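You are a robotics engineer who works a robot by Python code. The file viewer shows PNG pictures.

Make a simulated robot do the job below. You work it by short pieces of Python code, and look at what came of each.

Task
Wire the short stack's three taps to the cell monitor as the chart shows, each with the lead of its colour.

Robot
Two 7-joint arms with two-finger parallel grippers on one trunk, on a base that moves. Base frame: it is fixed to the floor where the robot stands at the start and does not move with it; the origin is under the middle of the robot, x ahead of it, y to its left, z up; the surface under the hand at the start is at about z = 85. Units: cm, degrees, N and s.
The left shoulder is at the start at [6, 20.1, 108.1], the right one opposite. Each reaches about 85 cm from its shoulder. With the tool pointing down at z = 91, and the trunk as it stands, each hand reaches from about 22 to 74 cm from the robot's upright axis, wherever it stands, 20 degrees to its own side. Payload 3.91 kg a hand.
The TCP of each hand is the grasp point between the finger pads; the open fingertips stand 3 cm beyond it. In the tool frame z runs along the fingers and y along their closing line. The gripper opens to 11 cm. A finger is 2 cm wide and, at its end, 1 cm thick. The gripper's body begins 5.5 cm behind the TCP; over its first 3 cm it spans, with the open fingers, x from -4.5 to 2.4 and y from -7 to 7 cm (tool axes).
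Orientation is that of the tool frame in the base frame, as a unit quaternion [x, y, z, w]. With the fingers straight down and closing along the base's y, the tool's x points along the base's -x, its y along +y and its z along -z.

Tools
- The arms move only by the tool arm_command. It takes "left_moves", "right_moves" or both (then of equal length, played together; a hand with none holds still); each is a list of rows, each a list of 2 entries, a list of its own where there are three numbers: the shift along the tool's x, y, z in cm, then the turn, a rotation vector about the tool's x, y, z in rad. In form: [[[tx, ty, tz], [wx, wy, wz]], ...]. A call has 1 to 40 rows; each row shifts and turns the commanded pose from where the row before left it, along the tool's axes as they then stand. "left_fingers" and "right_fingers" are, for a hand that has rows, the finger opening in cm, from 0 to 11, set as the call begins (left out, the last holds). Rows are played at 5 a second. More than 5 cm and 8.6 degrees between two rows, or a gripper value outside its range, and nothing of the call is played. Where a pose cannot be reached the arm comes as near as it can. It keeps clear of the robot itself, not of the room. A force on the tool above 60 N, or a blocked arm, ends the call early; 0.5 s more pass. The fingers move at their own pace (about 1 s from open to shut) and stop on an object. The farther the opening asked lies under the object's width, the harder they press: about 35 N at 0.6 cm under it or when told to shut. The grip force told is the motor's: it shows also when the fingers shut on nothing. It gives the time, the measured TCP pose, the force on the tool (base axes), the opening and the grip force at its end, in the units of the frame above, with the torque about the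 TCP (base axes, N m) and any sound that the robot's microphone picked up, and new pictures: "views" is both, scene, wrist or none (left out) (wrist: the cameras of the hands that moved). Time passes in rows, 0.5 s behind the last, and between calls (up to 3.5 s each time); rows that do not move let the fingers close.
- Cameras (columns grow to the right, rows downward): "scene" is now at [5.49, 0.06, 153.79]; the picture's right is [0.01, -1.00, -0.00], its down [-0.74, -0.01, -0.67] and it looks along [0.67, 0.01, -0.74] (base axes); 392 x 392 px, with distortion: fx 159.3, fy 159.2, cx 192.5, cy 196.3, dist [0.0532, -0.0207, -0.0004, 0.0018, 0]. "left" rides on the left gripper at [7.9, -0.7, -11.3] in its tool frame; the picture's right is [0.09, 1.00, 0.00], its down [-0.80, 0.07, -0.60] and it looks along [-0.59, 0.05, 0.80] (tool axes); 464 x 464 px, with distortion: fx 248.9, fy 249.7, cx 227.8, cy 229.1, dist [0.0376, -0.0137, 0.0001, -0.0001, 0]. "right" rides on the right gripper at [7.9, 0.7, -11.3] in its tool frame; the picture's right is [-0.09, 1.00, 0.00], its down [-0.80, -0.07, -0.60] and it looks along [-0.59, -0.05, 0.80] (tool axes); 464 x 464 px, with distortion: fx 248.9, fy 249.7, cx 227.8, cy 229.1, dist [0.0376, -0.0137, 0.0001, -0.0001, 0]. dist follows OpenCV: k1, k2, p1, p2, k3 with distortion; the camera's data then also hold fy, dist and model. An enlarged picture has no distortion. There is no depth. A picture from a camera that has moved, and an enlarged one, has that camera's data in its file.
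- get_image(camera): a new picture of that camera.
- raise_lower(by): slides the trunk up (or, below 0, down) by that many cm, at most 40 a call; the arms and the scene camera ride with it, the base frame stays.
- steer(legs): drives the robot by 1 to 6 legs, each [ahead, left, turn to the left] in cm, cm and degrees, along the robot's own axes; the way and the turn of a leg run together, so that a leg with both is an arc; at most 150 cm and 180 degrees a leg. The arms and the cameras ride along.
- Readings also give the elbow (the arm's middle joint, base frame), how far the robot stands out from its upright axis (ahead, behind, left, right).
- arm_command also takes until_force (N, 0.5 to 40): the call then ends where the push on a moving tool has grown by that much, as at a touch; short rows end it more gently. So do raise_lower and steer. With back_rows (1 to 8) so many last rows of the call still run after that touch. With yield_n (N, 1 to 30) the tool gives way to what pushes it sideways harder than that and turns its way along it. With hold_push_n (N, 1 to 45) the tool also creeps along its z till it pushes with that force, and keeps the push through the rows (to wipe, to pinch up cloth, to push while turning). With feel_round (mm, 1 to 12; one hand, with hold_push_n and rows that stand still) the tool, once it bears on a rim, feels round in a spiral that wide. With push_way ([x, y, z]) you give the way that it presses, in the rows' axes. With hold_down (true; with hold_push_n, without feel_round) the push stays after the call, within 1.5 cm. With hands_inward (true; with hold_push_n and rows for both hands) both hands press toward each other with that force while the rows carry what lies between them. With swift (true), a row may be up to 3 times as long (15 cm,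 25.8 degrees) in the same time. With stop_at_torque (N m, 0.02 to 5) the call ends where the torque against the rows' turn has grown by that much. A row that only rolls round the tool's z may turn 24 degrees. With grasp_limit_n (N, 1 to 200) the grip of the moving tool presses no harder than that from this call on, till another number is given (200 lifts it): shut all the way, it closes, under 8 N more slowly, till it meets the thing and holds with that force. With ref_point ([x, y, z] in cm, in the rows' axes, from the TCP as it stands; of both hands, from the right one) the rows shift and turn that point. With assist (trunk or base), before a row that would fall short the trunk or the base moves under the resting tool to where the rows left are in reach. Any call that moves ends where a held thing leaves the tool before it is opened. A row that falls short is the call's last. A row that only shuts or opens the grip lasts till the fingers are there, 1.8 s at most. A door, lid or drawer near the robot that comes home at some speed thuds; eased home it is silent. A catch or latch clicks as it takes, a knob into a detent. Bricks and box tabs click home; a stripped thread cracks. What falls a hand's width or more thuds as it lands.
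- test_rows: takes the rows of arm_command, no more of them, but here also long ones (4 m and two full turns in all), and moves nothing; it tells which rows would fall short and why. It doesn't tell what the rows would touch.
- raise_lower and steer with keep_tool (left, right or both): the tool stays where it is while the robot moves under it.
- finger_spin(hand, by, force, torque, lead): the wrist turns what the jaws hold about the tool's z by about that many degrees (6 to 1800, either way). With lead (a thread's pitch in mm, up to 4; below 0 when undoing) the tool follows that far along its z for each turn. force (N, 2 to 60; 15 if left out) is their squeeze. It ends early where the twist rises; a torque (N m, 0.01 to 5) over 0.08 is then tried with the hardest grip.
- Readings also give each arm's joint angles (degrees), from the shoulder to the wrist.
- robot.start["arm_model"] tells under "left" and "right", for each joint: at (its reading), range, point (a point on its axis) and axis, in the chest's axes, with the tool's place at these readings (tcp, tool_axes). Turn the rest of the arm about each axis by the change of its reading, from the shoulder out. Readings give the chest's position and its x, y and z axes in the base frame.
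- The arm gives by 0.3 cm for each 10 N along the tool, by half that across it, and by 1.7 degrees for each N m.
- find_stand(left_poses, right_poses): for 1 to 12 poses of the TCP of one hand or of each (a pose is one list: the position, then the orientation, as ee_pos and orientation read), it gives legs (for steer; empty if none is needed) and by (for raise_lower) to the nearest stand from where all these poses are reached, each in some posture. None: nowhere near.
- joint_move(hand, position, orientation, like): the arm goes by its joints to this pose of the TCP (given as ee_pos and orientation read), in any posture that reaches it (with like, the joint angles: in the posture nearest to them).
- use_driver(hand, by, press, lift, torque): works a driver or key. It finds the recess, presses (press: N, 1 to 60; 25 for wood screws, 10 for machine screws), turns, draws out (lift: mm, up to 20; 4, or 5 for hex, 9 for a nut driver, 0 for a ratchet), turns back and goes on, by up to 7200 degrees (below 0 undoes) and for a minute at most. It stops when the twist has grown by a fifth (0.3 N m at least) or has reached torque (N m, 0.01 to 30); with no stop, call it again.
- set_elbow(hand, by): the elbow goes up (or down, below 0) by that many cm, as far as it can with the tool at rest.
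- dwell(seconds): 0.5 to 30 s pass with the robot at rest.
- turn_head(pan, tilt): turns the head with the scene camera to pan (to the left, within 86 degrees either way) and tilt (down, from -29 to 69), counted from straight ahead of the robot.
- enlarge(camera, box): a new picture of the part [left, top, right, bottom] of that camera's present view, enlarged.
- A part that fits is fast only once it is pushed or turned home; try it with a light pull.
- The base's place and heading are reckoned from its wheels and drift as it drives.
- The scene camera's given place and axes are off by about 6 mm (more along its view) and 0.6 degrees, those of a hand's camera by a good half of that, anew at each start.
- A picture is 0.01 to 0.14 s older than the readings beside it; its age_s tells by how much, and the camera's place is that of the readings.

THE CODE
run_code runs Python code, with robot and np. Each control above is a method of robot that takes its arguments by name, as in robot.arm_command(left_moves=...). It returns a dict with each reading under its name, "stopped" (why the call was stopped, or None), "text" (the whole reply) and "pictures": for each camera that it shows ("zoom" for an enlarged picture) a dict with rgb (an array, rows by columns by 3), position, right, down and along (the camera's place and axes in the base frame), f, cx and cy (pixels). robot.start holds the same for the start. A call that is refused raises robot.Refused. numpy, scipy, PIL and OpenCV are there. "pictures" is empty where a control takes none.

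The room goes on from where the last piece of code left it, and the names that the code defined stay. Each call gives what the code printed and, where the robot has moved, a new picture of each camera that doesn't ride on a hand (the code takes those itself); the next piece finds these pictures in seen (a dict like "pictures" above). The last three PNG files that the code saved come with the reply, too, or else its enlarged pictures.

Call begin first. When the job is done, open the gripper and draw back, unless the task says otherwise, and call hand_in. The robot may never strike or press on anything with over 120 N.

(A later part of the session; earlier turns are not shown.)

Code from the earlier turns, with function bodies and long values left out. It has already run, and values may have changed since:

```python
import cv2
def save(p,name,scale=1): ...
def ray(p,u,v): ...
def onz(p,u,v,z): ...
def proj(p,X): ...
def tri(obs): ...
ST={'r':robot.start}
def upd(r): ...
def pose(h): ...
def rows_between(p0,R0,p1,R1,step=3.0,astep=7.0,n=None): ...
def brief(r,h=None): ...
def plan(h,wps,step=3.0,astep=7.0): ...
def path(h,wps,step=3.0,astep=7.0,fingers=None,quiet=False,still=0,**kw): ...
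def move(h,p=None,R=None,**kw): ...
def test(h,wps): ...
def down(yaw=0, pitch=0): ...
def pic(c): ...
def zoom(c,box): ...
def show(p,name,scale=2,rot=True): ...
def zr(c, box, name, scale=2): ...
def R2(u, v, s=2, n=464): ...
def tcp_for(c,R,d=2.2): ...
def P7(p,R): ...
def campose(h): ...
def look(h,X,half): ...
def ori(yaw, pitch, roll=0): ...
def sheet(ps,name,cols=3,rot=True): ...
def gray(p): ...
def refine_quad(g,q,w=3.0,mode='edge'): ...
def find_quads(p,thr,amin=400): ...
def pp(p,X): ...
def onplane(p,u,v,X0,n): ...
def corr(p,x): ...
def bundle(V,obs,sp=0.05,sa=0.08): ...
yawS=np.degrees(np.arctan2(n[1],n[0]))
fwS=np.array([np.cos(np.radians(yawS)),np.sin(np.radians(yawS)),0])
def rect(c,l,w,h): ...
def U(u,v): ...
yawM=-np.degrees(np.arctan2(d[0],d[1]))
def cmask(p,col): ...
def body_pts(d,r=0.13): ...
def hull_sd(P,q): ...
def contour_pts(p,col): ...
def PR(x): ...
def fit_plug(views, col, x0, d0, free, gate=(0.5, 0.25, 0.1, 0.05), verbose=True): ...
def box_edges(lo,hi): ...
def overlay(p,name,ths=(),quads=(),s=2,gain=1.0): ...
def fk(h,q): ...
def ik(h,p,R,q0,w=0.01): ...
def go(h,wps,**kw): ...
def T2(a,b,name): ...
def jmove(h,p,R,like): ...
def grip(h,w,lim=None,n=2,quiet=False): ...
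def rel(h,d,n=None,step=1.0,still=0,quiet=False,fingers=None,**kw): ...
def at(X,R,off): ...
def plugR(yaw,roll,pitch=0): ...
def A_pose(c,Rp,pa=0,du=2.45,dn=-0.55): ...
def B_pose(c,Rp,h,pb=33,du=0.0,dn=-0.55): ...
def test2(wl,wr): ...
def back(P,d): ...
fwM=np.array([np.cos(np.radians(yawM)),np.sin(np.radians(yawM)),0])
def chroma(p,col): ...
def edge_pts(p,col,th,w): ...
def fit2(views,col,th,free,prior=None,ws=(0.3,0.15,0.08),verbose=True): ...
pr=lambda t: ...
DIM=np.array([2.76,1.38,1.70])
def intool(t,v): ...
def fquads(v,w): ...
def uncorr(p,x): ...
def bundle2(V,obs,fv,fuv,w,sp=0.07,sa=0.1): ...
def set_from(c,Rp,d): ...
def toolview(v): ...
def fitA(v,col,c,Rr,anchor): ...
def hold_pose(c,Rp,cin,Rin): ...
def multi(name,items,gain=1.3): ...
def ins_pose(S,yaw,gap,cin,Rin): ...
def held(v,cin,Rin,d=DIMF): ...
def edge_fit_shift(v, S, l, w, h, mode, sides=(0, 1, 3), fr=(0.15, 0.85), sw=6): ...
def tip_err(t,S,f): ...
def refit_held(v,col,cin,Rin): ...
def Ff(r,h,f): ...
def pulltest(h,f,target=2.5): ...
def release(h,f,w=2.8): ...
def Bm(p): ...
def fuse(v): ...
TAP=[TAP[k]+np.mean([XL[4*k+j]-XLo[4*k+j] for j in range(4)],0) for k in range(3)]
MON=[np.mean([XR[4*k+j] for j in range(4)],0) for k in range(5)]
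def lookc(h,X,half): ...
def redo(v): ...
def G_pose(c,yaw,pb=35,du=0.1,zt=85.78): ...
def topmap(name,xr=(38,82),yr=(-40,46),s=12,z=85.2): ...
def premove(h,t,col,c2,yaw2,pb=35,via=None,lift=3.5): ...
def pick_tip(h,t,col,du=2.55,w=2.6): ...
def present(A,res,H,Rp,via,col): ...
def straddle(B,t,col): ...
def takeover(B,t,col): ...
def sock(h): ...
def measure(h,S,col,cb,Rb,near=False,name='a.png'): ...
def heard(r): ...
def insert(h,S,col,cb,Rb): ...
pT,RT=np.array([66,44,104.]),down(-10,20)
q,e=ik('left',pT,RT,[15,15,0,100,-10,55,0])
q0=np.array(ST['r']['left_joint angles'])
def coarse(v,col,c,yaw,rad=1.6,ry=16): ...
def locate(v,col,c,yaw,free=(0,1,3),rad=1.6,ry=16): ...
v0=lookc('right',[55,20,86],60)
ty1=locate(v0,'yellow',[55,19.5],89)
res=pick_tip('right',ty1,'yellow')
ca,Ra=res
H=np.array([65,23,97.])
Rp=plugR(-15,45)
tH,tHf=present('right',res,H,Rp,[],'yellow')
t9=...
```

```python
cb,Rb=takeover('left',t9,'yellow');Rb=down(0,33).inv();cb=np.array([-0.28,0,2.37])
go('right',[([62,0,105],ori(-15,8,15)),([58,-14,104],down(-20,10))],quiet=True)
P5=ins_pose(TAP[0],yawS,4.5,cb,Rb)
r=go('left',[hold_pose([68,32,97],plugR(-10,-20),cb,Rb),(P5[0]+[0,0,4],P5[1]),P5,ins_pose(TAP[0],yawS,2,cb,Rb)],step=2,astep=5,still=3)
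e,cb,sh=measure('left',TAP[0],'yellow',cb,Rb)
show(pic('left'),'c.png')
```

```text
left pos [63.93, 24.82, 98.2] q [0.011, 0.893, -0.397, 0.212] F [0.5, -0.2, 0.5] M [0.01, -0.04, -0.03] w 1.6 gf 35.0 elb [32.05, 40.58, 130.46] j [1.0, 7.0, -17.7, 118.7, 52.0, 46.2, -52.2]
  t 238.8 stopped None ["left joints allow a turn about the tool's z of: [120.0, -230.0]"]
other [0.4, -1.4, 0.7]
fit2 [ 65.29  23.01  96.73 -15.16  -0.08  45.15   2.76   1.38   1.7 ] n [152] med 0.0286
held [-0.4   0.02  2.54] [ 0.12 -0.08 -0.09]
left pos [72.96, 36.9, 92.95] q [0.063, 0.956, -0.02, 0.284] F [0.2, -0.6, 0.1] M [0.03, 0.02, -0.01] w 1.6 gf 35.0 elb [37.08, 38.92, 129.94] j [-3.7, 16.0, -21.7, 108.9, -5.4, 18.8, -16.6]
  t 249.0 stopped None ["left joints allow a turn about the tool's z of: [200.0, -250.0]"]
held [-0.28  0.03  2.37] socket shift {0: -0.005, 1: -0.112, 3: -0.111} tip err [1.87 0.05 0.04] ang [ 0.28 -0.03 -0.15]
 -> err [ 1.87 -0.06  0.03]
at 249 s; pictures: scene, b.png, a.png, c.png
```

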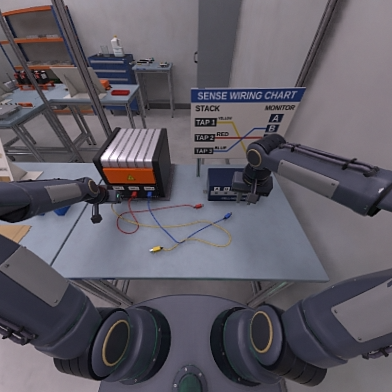

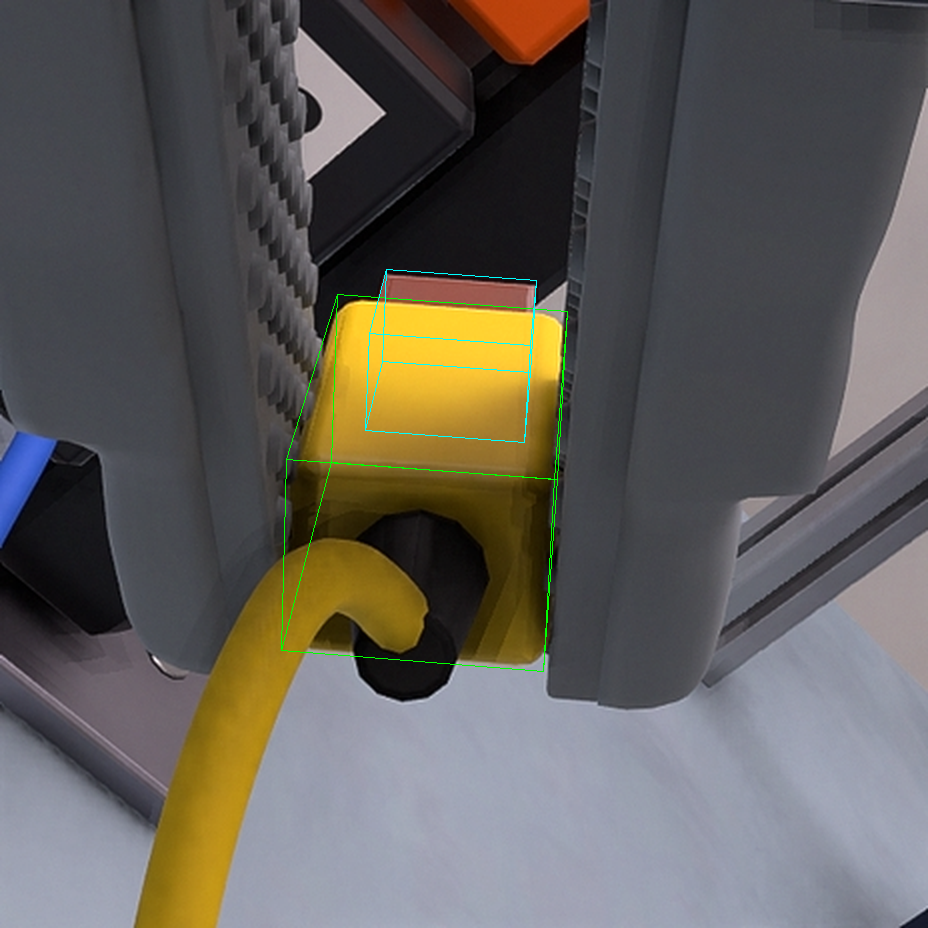

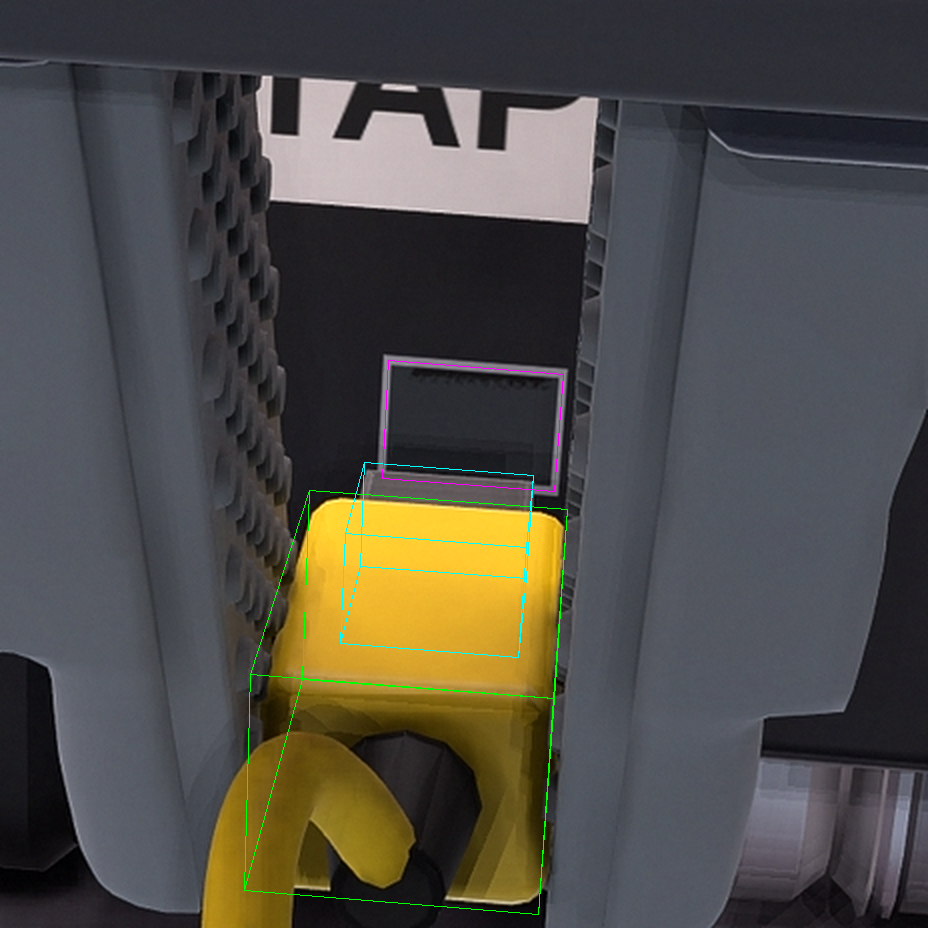

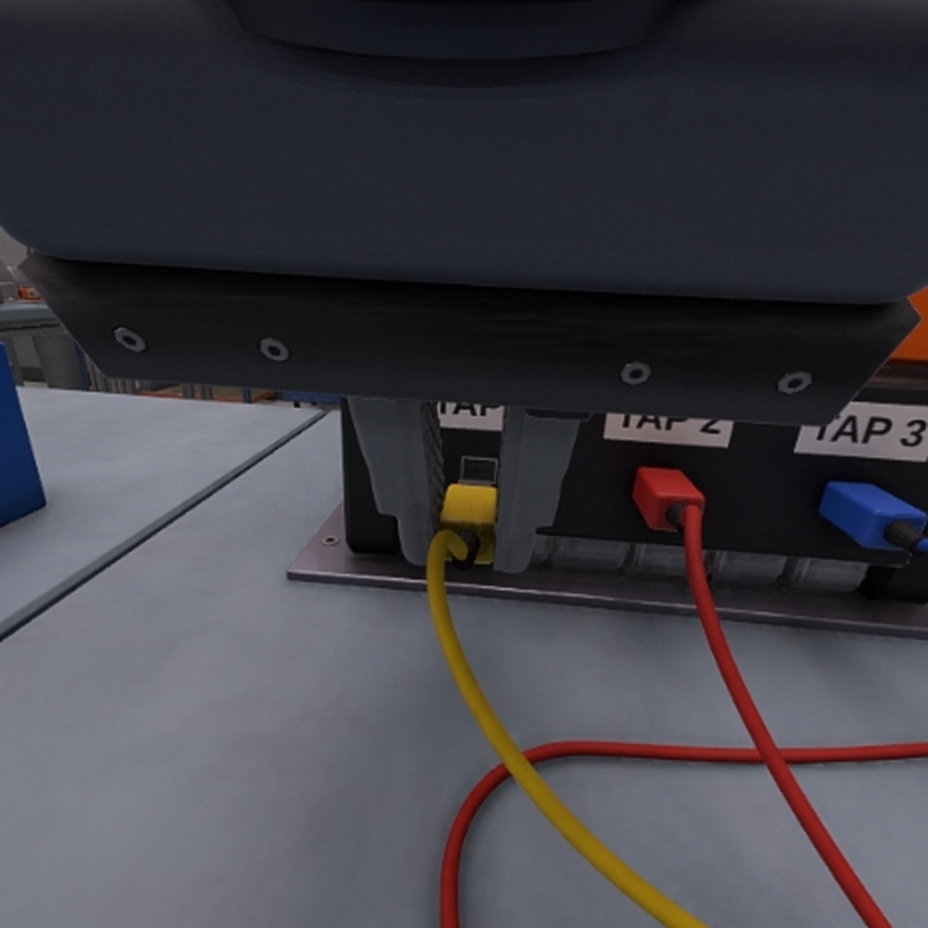

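```python
ok=insert('left',TAP[0],'yellow',cb,Rb)
if ok and any('snap' in t for t in heard(ST['r'])):
    ok=pulltest('left',fwS);print(ok)
    if ok:
        release('left',fwS)
        show(pic('left'),'a.png')
        go('left',[([68,42,104],down(-8,20))])
        topmap('c.png')
```

```text
held [-0.28  0.03  2.37] socket shift {0: -0.005, 1: -0.112, 3: -0.111} tip err [1.87 0.05 0.04] ang [ 0.28 -0.03 -0.15]
 -> err [ 1.87 -0.06  0.03]
held [-0.28  0.04  2.37] socket shift {0: 0.001, 1: -0.117, 3: -0.111} tip err [ 0.7   0.17 -0.02] ang [ 0.25 -0.05 -0.14]
 -> err [ 0.7   0.05 -0.02]
left pos [75.58, 36.57, 92.98] q [0.063, 0.958, -0.02, 0.28] F [-1.9, -0.3, -0.8] M [-0.01, 0.03, -0.01] w 1.6 gf 35.1 elb [39.72, 38.18, 129.11] j [-3.1, 20.1, -20.6, 103.1, -4.3, 21.3, -16.3]
  t 254.6 stopped stopped in row 14 (left hand): the force on the tool changed by as much as was asked; the commanded pose now lies on the row's line, as far along as the tool got ["left joints allow a turn about the tool's z of: [200.0, -240.0]", "stopped in row 14 (left hand): the force on the tool changed by as much as was asked; the commanded pose now lies on the row's line, as far along as the tool got"]
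depth [-0.82 -0.02  0.06]
left pos [76.0, 36.55, 93.04] q [0.063, 0.958, -0.021, 0.278] F [-12.0, 0.4, 0.9] M [0.02, 0.19, -0.04] w 1.6 gf 35.1 elb [39.89, 38.34, 129.12] j [-2.7, 21.1, -20.2, 101.6, -3.9, 22.0, -16.5]
  t 257.6 stopped None ["left joints allow a turn about the tool's z of: [200.0, -240.0]", 'heard: snap']
depth [-1.27 -0.01  0.04]
0.2 [-8.12, 1.19, -0.13] [75.99, 36.56, 93.03] []
0.4 [-3.22, 0.78, -0.58] [75.99, 36.56, 93.02] []
0.51 [0.09, -0.23, -0.86] [75.98, 36.56, 93.01] []
0.57 [2.94, -0.74, -3.14] [75.98, 36.56, 93.01] []
True
left pos [69.02, 37.52, 100.68] q [0.064, 0.957, -0.021, 0.282] F [-0.7, -0.2, -0.9] M [-0.01, -0.03, 0.0] w 2.78 gf 0.1 elb [29.34, 40.63, 130.85] j [-11.5, 2.5, -24.0, 108.7, -15.6, 33.1, -7.6]
  t 265.7 stopped None ["left joints allow a turn about the tool's z of: [160.0, -180.0]"]
left pos [68.1, 42.02, 104.09] q [0.067, 0.982, -0.012, 0.176] F [0.3, -0.4, -0.4] M [-0.04, -0.04, 0.0] w 2.78 gf 0.2 elb [31.0, 40.3, 130.51] j [-8.9, 4.7, -25.3, 94.4, -12.4, 56.4, -15.1]
  t 267.3 stopped None ["left joints allow a turn about the tool's z of: [160.0, -190.0]"]
at 267 s; pictures: scene, b.png, a.png, c.png
```

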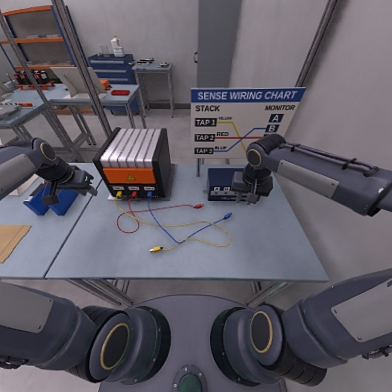

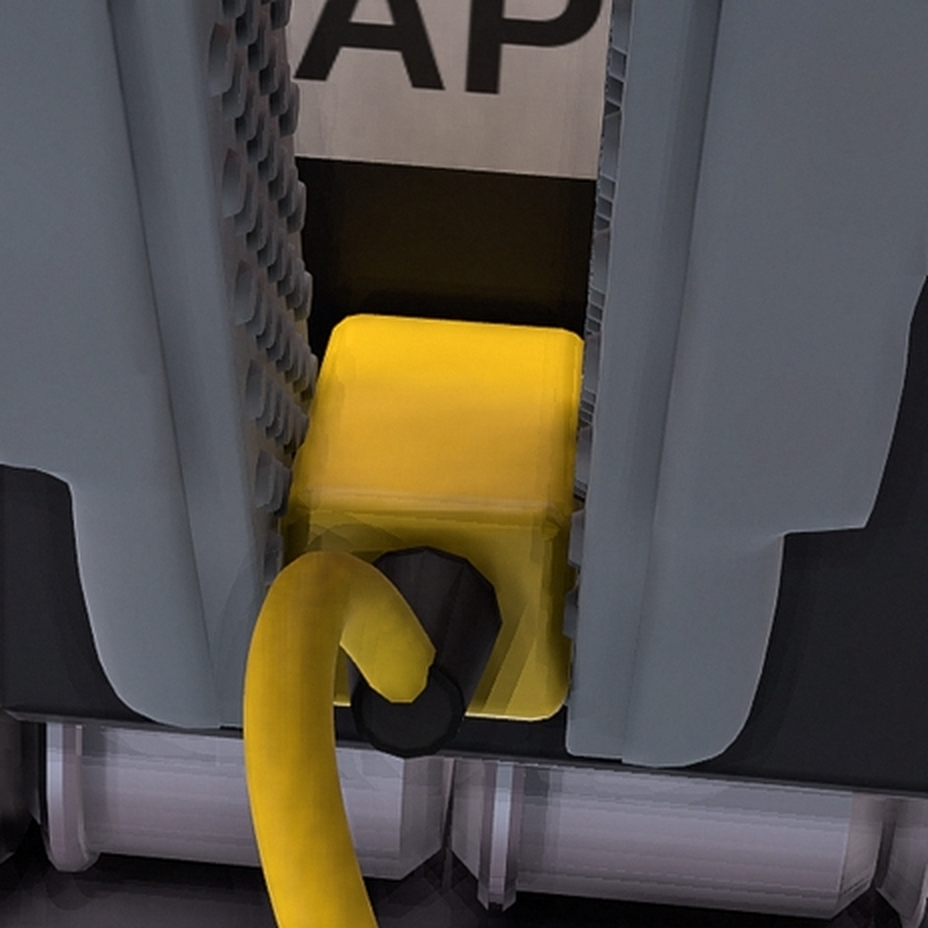

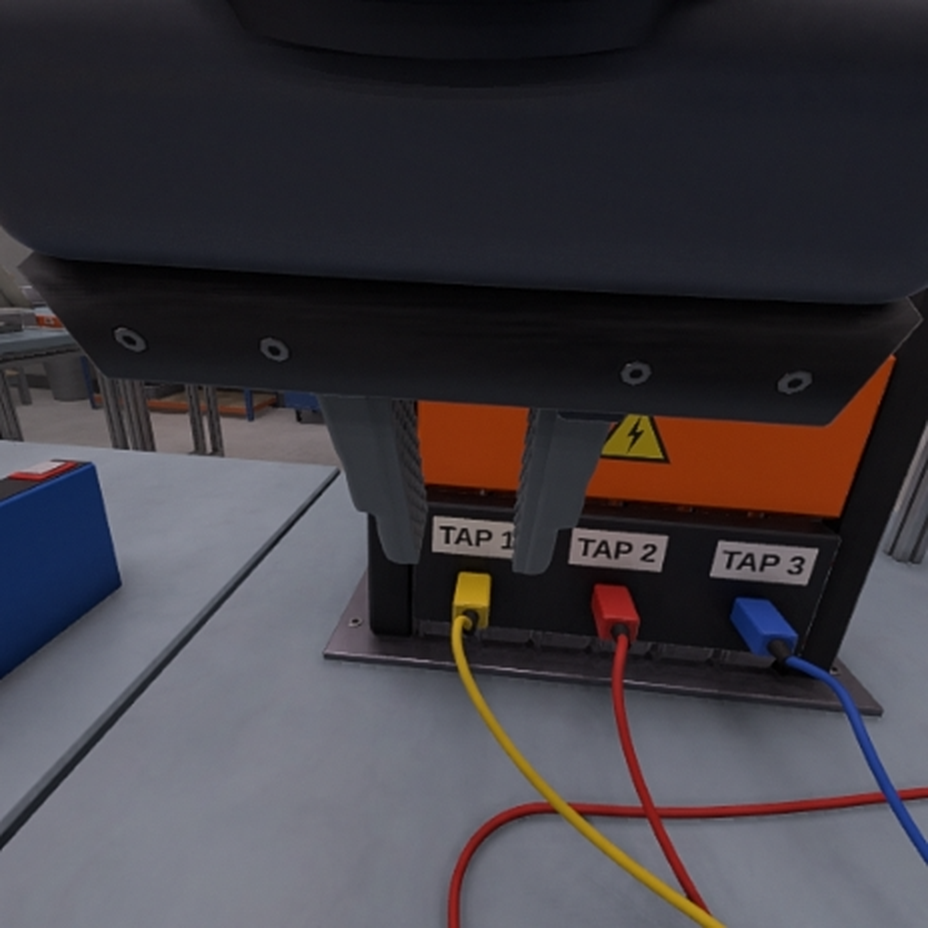

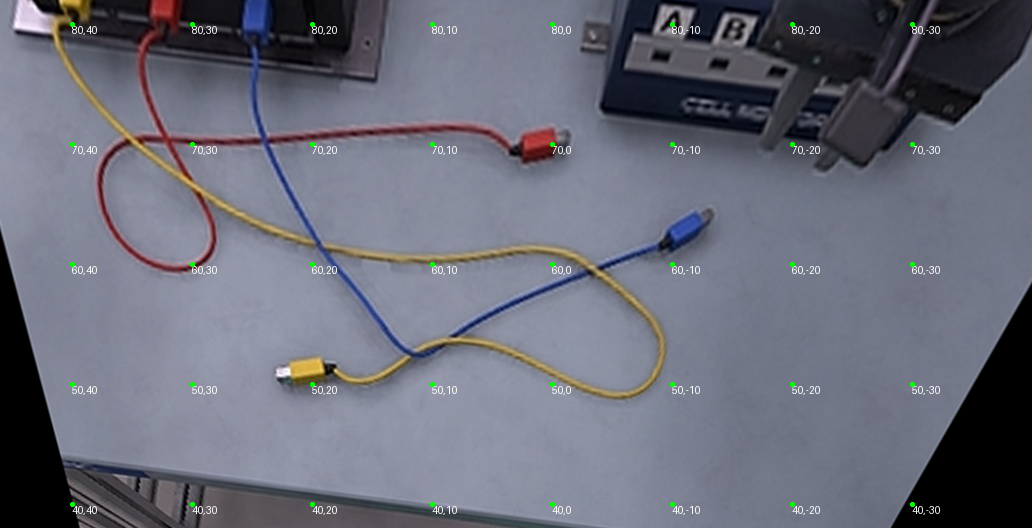

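```python
PG=G_pose([63,-11.8],-59)
r=go('right',[([59,-11,100],down(-45,22)),back(PG,6)],fingers=2.6,still=2)
g1=lookc('right',[63,-11.8,86],60);tb2=locate(g1,'blue',[63,-11.7],-59)
vb=premove('right',tb2,'blue',[60.3,-12.5],-66,lift=1.5)
tb2=locate(vb,'blue',[60.3,-12.5],-66)
go('right',[([57,-14,99],down(-45,22)),([54,-30,106],down(-20,12))])
PA=A_pose(tb2[:3],PR(tb2))
print(test('left',[([64,15,104],down(-35,8)),(PA[0]+[0,0,10],PA[1]),PA]))
```

```text
right pos [60.31, -7.36, 93.09] q [0.469, 0.83, -0.147, 0.264] F [0.3, -0.3, -0.3] M [-0.01, -0.01, 0.0] w 2.6 gf 0.0 elb [38.59, -18.45, 126.89] j [-12.6, 33.6, 25.6, 110.9, -70.2, 74.7, 126.8]
  t 269.2 stopped None ["right joints allow a turn about the tool's z of: [50.0, -300.0]"]
fit2 [ 62.9  -11.74  85.85 -59.08   0.     0.     2.76   1.38   1.7 ] n [120] med 0.0037
fit2 [ 62.94 -11.88  85.85 -58.73   0.     0.     2.76   1.38   1.7 ] n [160] med 0.0045
right pos [62.24, -10.4, 88.22] q [0.469, 0.83, -0.149, 0.262] F [-0.3, 0.2, -0.6] M [0.01, -0.03, -0.02] w 2.6 gf 0.2 elb [41.16, -19.18, 124.89] j [-7.8, 38.7, 22.4, 111.3, -77.7, 69.0, 129.1]
  t 272.0 stopped None ["right joints allow a turn about the tool's z of: [40.0, -300.0]"]
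right pos [62.31, -10.36, 88.28] q [0.467, 0.832, -0.146, 0.261] F [0.2, -0.5, 2.3] M [-0.02, -0.04, -0.03] w 1.31 gf 20.5 elb [40.91, -19.08, 124.83] j [-7.8, 38.6, 22.5, 111.3, -77.6, 68.7, 128.8]
  t 274.4 stopped None ["right joints allow a turn about the tool's z of: [40.0, -300.0]"]
right pos [59.65, -11.03, 88.37] q [0.519, 0.801, -0.164, 0.251] F [-0.8, 0.3, 0.7] M [-0.01, -0.01, 0.02] w 1.31 gf 20.4 elb [40.44, -19.21, 125.57] j [-8.9, 37.1, 21.5, 113.9, -73.9, 71.2, 135.0]
  t 277.0 stopped None ["right joints allow a turn about the tool's z of: [40.0, -310.0]"]
fit2 [ 60.25 -12.44  85.85 -68.47   0.     0.     2.76   1.38   1.7 ] n [133] med 0.004
right pos [53.88, -29.79, 106.0] q [0.173, 0.979, -0.015, 0.106] F [-0.1, -0.6, -1.0] M [-0.02, 0.03, 0.01] w 2.61 gf 0.0 elb [19.53, -21.73, 130.8] j [26.2, -0.1, 18.5, 96.4, -21.4, 69.2, 7.7]
  t 282.6 stopped None ["right joints allow a turn about the tool's z of: [160.0, -180.0]"]
every row is in reach
at 283 s; pictures: scene, a.png
```

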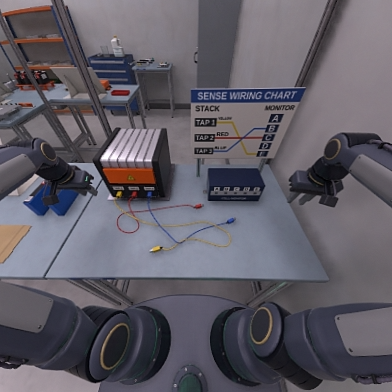

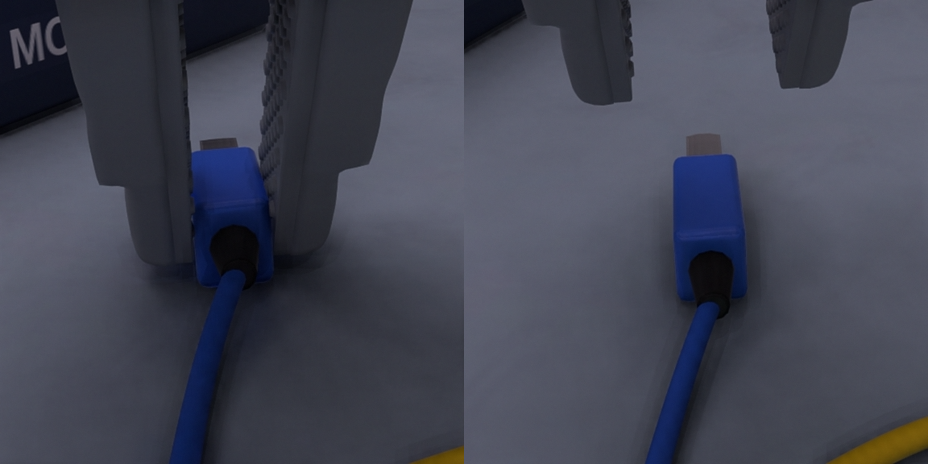

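```python
r=go('left',[([64,30,104],down(-15,12)),([63,10,102],down(-40,5)),(PA[0]+[0,0,10],PA[1])],fingers=2.6)
res=pick_tip('left',tb2,'blue')
```

```text
left pos [61.13, -14.56, 97.96] q [0.563, 0.827, 0.0, -0.004] F [1.2, 0.5, -0.2] M [0.01, 0.0, 0.0] w 2.59 gf 0.0 elb [45.61, 12.2, 121.29] j [-45.7, 62.2, 3.8, 48.3, -16.6, 85.2, -9.1]
  t 287.9 stopped None ["left joints allow a turn about the tool's z of: [170.0, -200.0]"]
fit2 [ 60.2  -12.59  85.85 -68.74   0.     0.     2.76   1.38   1.7 ] n [154] med 0.0044
fit2 [ 60.3  -12.65  85.85 -68.7    0.     0.     2.76   1.38   1.7 ] n [192] med 0.0026
fit2 [ 60.29 -12.63  85.89 -68.62   0.     0.     2.76   1.38   1.7 ] n [192] med 0.0015
in tool [2.49 0.2  2.45] [0.25 0.24 0.05]
left pos [61.18, -14.92, 88.39] q [0.565, 0.825, 0.001, 0.002] F [0.7, -0.9, 1.7] M [0.09, 0.04, -0.01] w 0.68 gf 29.9 elb [46.44, 11.26, 118.77] j [-43.9, 66.7, 2.9, 57.4, -17.9, 71.2, -7.8]
  t 294.0 stopped None ["left joints allow a turn about the tool's z of: [180.0, -210.0]"]
fit2 [ 60.24 -12.54  88.92 -68.85  -0.14   0.23   2.76   1.38   1.7 ] n [193] med 0.0041
held [2.61 0.01 2.44]
at 295 s; pictures: scene, a.png
```

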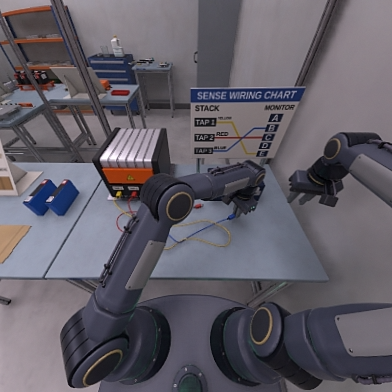

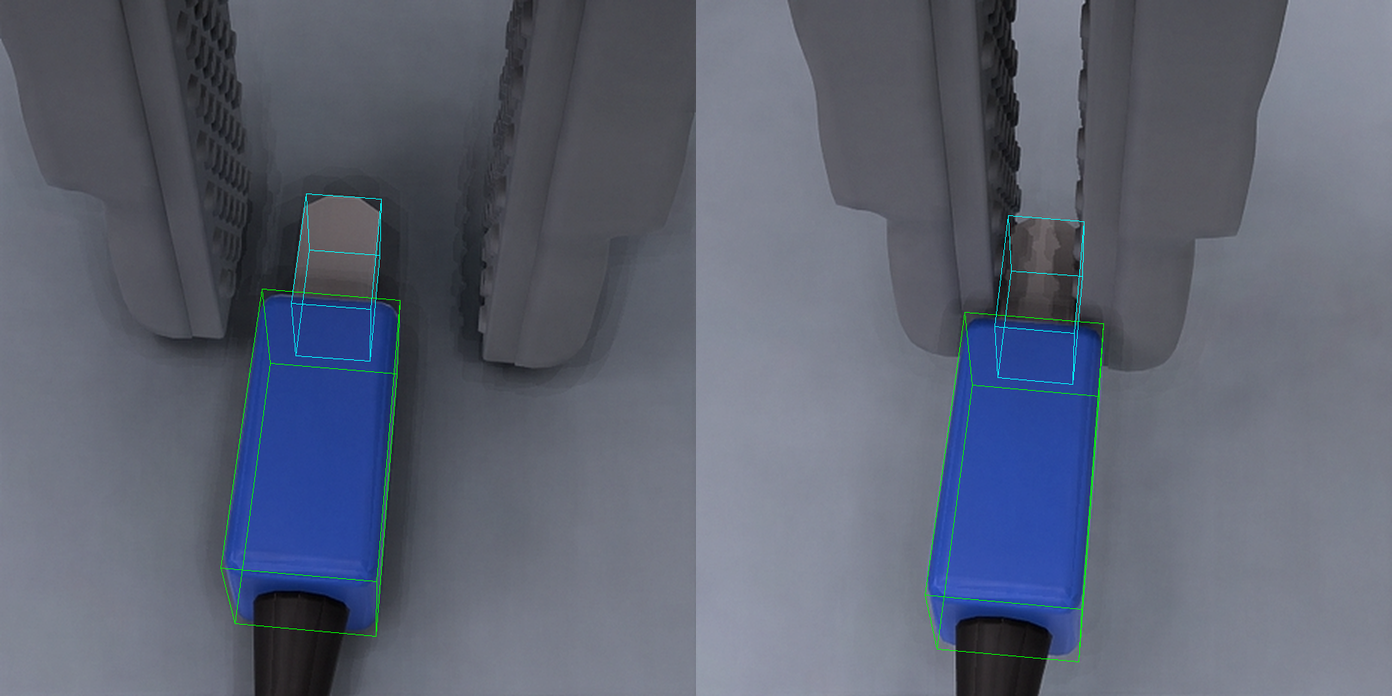

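```python
ca,Ra=res;H=np.array([63,-2,97.]);Rp=plugR(4,-45)
r=go('left',[hold_pose([60.5,-9,93],plugR(-50,-8),ca,Ra),hold_pose([62,-4,96],plugR(-20,-28),ca,Ra),hold_pose(H,Rp,ca,Ra)],step=2,astep=5)
tH,tHf=present('left',res,H,Rp,[],'blue')
if np.abs(tH[3:6]-tHf[3:6]).max()<3: t9,c9,r=straddle('right',tH,'blue')
```

```text
left pos [65.75, -0.1, 98.69] q [-0.034, 0.923, -0.384, 0.014] F [0.0, 0.3, 0.1] M [-0.02, -0.01, -0.02] w 0.68 gf 29.8 elb [44.11, 33.14, 127.42] j [-13.4, 31.2, 8.7, 96.7, 24.9, 38.0, 12.7]
  t 299.4 stopped None ["left joints allow a turn about the tool's z of: [250.0, -180.0]"]
left pos [65.21, -0.07, 98.74] q [-0.029, 0.923, -0.384, 0.012] F [0.1, -0.1, 0.4] M [-0.03, -0.02, 0.0] w 0.68 gf 30.0 elb [44.21, 33.22, 127.66] j [-13.3, 30.9, 8.9, 97.3, 24.9, 38.1, 12.2]
  t 303.0 stopped None ["left joints allow a turn about the tool's z of: [250.0, -180.0]"]
right pos [59.22, -6.15, 100.79] q [0.076, 0.888, 0.379, 0.248] F [0.0, -0.2, -0.6] M [0.04, 0.05, -0.01] w 3.41 gf 0.0 elb [22.97, -23.27, 130.54] j [15.0, 6.2, 16.0, 120.8, 46.7, 35.2, -37.0]
  t 304.5 stopped None ["right joints allow a turn about the tool's z of: [210.0, -140.0]"]
fit2 [ 62.83  -2.02  96.89   3.66   0.02 -45.13   2.76   1.38   1.7 ] n [190, 131] med 0.008
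fit2 [ 62.83  -2.01  96.9    3.78  -0.65 -44.97   2.76   1.38   1.7 ] n [189, 131] med 0.0044
nominal [ 62.81  -1.98  96.92   3.66   0.02 -45.13]
right pos [61.24, -3.35, 98.1] q [0.081, 0.889, 0.372, 0.254] F [0.8, -0.2, -0.7] M [0.0, 0.02, 0.01] w 3.41 gf 0.1 elb [27.12, -24.69, 129.3] j [16.0, 13.8, 23.0, 121.1, 49.5, 24.2, -39.2]
  t 307.2 stopped None ["right joints allow a turn about the tool's z of: [220.0, -240.0]"]
fit2 [ 62.87  -2.02  96.84   3.66   0.02 -45.13   2.76   1.38   1.7 ] n [148] med 0.0086
in tool [-0.45 -0.03  2.42]
at 307 s; pictures: scene, a.png, b.png
```

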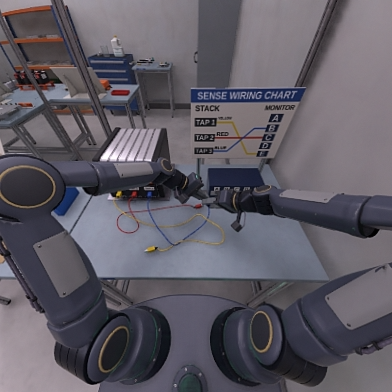

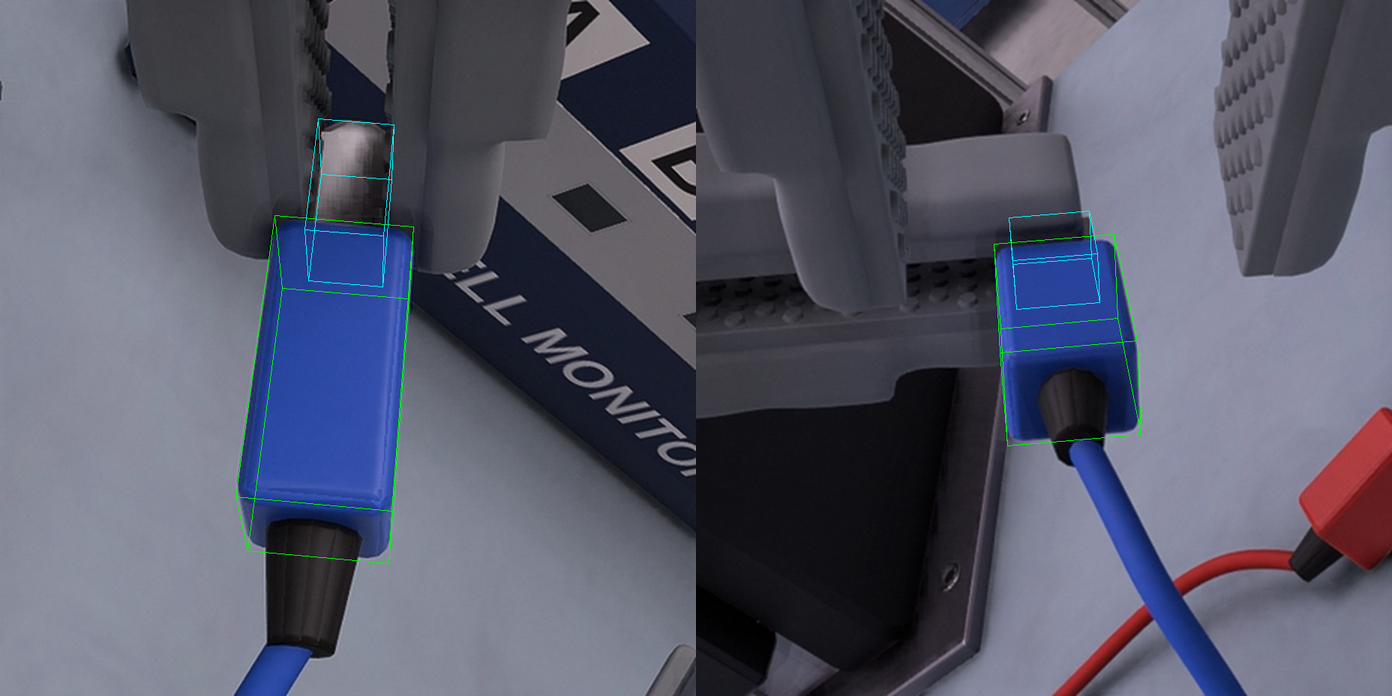

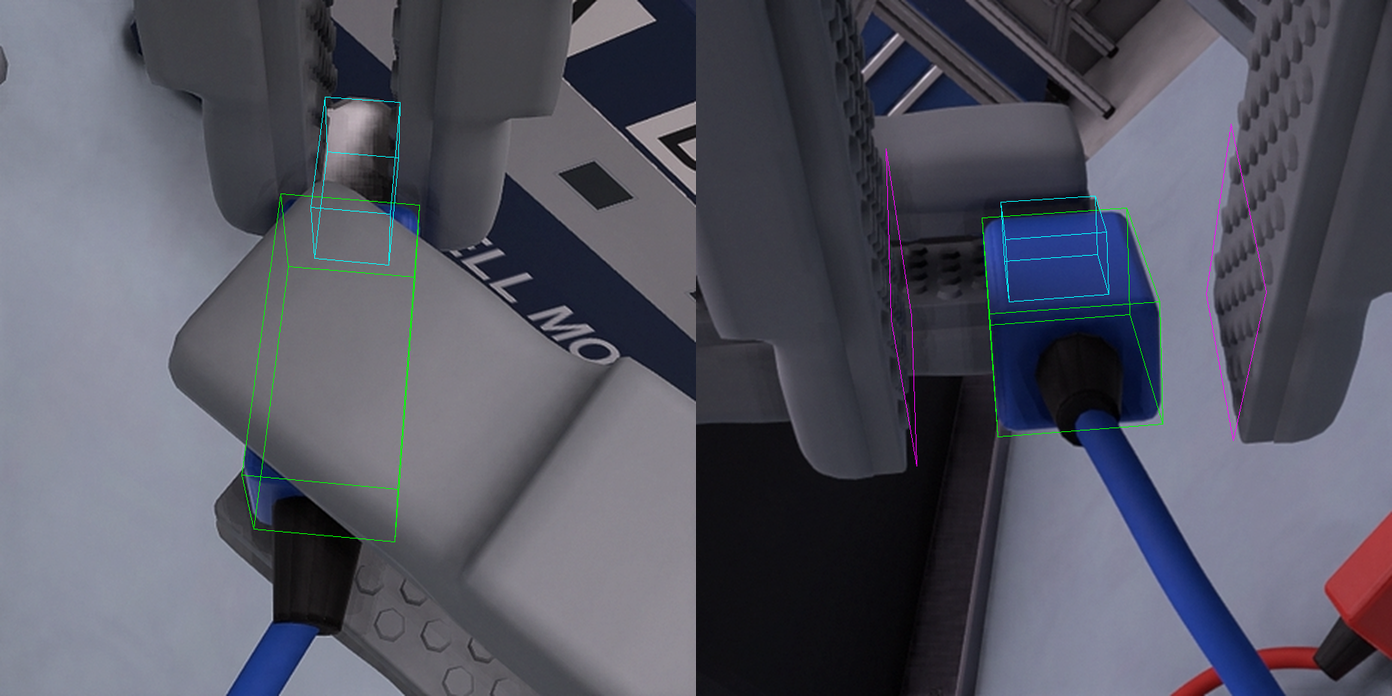

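```python
cb,Rb=takeover('right',t9,'blue');Rb=down(0,33).inv();cb=np.array([-0.42,0,2.38])
go('left',[([64,16,105],ori(0,8,-15)),([64,30,104],down(-8,15))],quiet=True)
r=go('right',[hold_pose([63,-8,95],plugR(-2,15),cb,Rb),ins_pose(MON[1],yawM,5,cb,Rb),ins_pose(MON[1],yawM,2,cb,Rb)],step=1.5,astep=5,still=3)
e,cb,sh=measure('right',MON[1],'blue',cb,Rb)
show(pic('right'),'c.png')
```

```text
right pos [61.19, -3.38, 98.25] q [0.081, 0.889, 0.372, 0.254] F [0.1, -1.1, 0.0] M [-0.01, -0.01, -0.02] w 1.58 gf 35.6 elb [27.16, -24.52, 128.96] j [16.0, 13.7, 22.9, 121.1, 49.3, 24.4, -39.0]
  t 309.0 stopped None ["right joints allow a turn about the tool's z of: [220.0, -240.0]"]
other [0.4, 1.7, 0.2]
fit2 [ 62.92  -1.96  96.87   3.66   0.02 -45.13   2.76   1.38   1.7 ] n [138] med 0.0141
held [-0.46 -0.03  2.52] [0.02 0.45 0.21]
right pos [65.92, -12.0, 92.72] q [0.063, 0.957, -0.018, 0.284] F [-0.1, 0.8, -0.8] M [0.0, 0.04, 0.02] w 1.58 gf 34.8 elb [31.78, -14.78, 130.95] j [-35.4, 24.1, -27.1, 114.2, -43.4, 19.1, 45.4]
  t 319.7 stopped None ["right joints allow a turn about the tool's z of: [220.0, -240.0]"]
held [-0.37 -0.03  2.41] socket shift {0: -0.032, 1: -0.087, 3: -0.072} tip err [2.1  0.02 0.32] ang [ 0.35 -0.01  0.08]
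 -> err [ 2.1  -0.06  0.29]
at 320 s; pictures: scene, b.png, a.png, c.png
```

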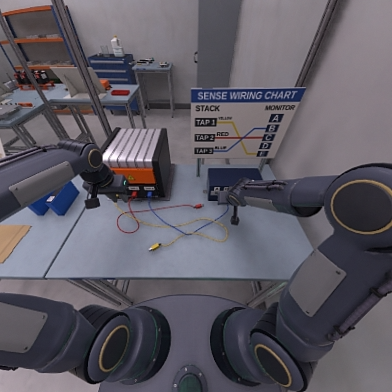

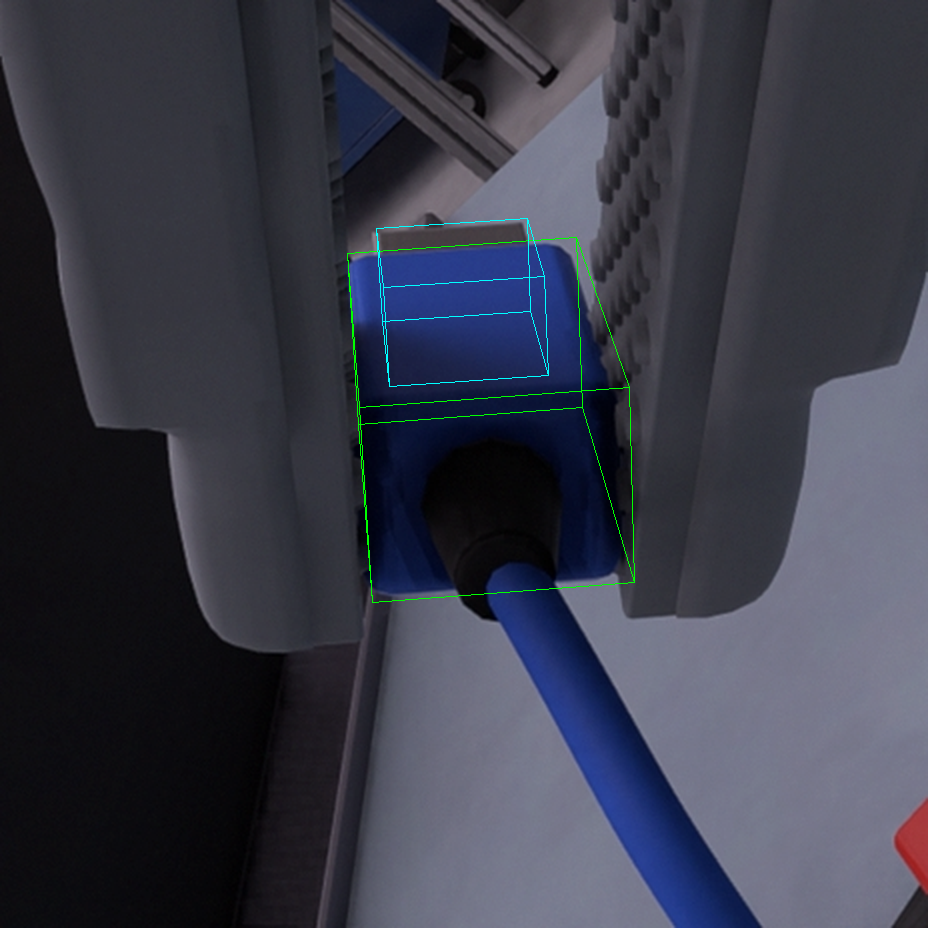

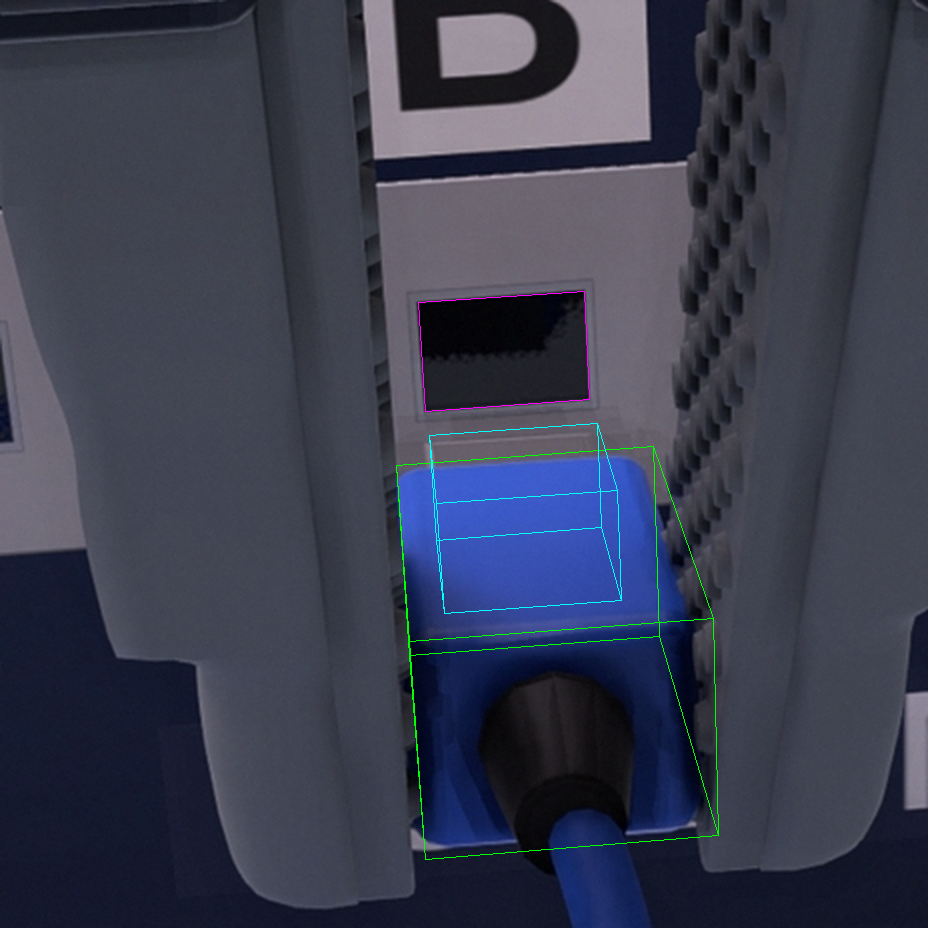

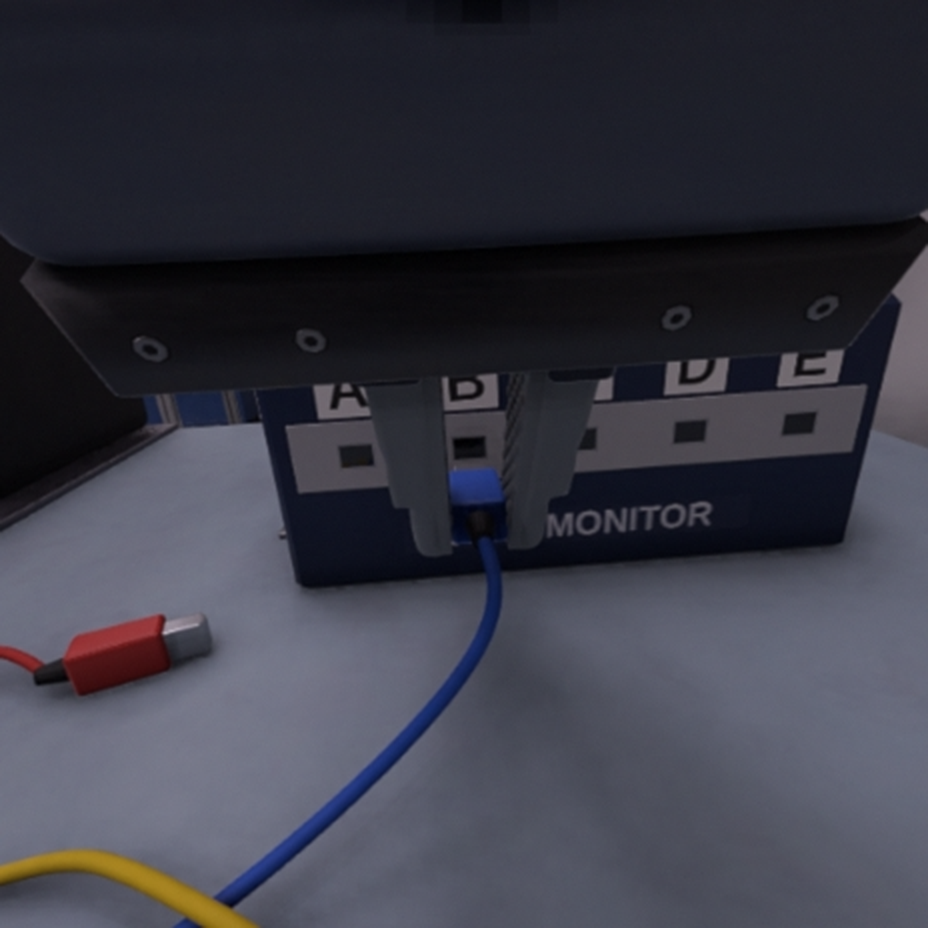

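```python
ok=insert('right',MON[1],'blue',cb,Rb)
if ok and any('snap' in t for t in heard(ST['r'])):
    ok=pulltest('right',fwM);print(ok)
    if ok:
        release('right',fwM)
        show(pic('right'),'a.png')
        go('right',[([56,-28,105],down(-15,15))])
        topmap('c.png')
```

```text
held [-0.37 -0.04  2.41] socket shift {0: -0.032, 1: -0.087, 3: -0.072} tip err [2.1  0.02 0.32] ang [ 0.35 -0.01  0.08]
 -> err [ 2.1  -0.06  0.29]
held [-0.37 -0.03  2.41] socket shift {0: 0.1, 1: -0.058, 3: -0.042} tip err [ 0.59  0.08 -0.15] ang [0.31 0.   0.06]
 -> err [ 0.59  0.03 -0.05]
right pos [68.66, -12.37, 93.11] q [0.064, 0.957, -0.018, 0.281] F [-0.6, 0.6, 0.7] M [-0.05, -0.04, -0.01] w 1.58 gf 35.1 elb [33.68, -15.38, 130.23] j [-30.2, 26.6, -22.6, 108.2, -39.2, 21.6, 40.0]
  t 325.1 stopped stopped in row 12 (right hand): the force on the tool changed by as much as was asked; the commanded pose now lies on the row's line, as far along as the tool got ["right joints allow a turn about the tool's z of: [220.0, -230.0]", "stopped in row 12 (right hand): the force on the tool changed by as much as was asked; the commanded pose now lies on the row's line, as far along as the tool got"]
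depth [-0.67  0.11 -0.05]
right pos [69.27, -12.4, 93.16] q [0.063, 0.958, -0.019, 0.279] F [-10.1, 1.6, 0.2] M [0.02, 0.14, 0.0] w 1.58 gf 35.2 elb [34.16, -15.36, 129.77] j [-29.1, 27.3, -21.7, 106.9, -38.4, 22.3, 38.8]
  t 328.1 stopped None ["right joints allow a turn about the tool's z of: [220.0, -230.0]", 'heard: snap']
depth [-1.17  0.06 -0.07]
0.2 [-6.68, 1.36, 0.69] [69.27, -12.4, 93.15] []
0.38 [-2.72, 0.57, -0.06] [69.27, -12.4, 93.14] []
0.48 [0.27, 1.45, 0.18] [69.26, -12.41, 93.13] []
0.53 [1.01, 2.39, -0.16] [69.26, -12.41, 93.13] []
0.57 [2.85, 0.81, -0.15] [69.26, -12.4, 93.13] []
True
right pos [62.21, -11.58, 100.66] q [0.064, 0.957, -0.019, 0.284] F [0.1, -0.3, 0.0] M [0.01, 0.05, 0.01] w 2.77 gf 0.1 elb [24.27, -19.29, 131.36] j [-38.9, 9.3, -21.6, 114.5, -41.4, 36.2, 42.0]
  t 336.8 stopped None ["right joints allow a turn about the tool's z of: [220.0, -220.0]"]
right pos [56.07, -27.95, 104.87] q [0.13, 0.983, -0.016, 0.129] F [-0.6, 0.4, 0.3] M [0.0, 0.01, -0.01] w 2.77 gf 0.1 elb [20.59, -21.25, 130.93] j [-23.2, 1.9, -28.8, 98.2, -20.8, 64.0, 5.8]
  t 338.7 stopped None ["right joints allow a turn about the tool's z of: [160.0, -170.0]"]
at 339 s; pictures: scene, b.png, a.png, c.png
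```

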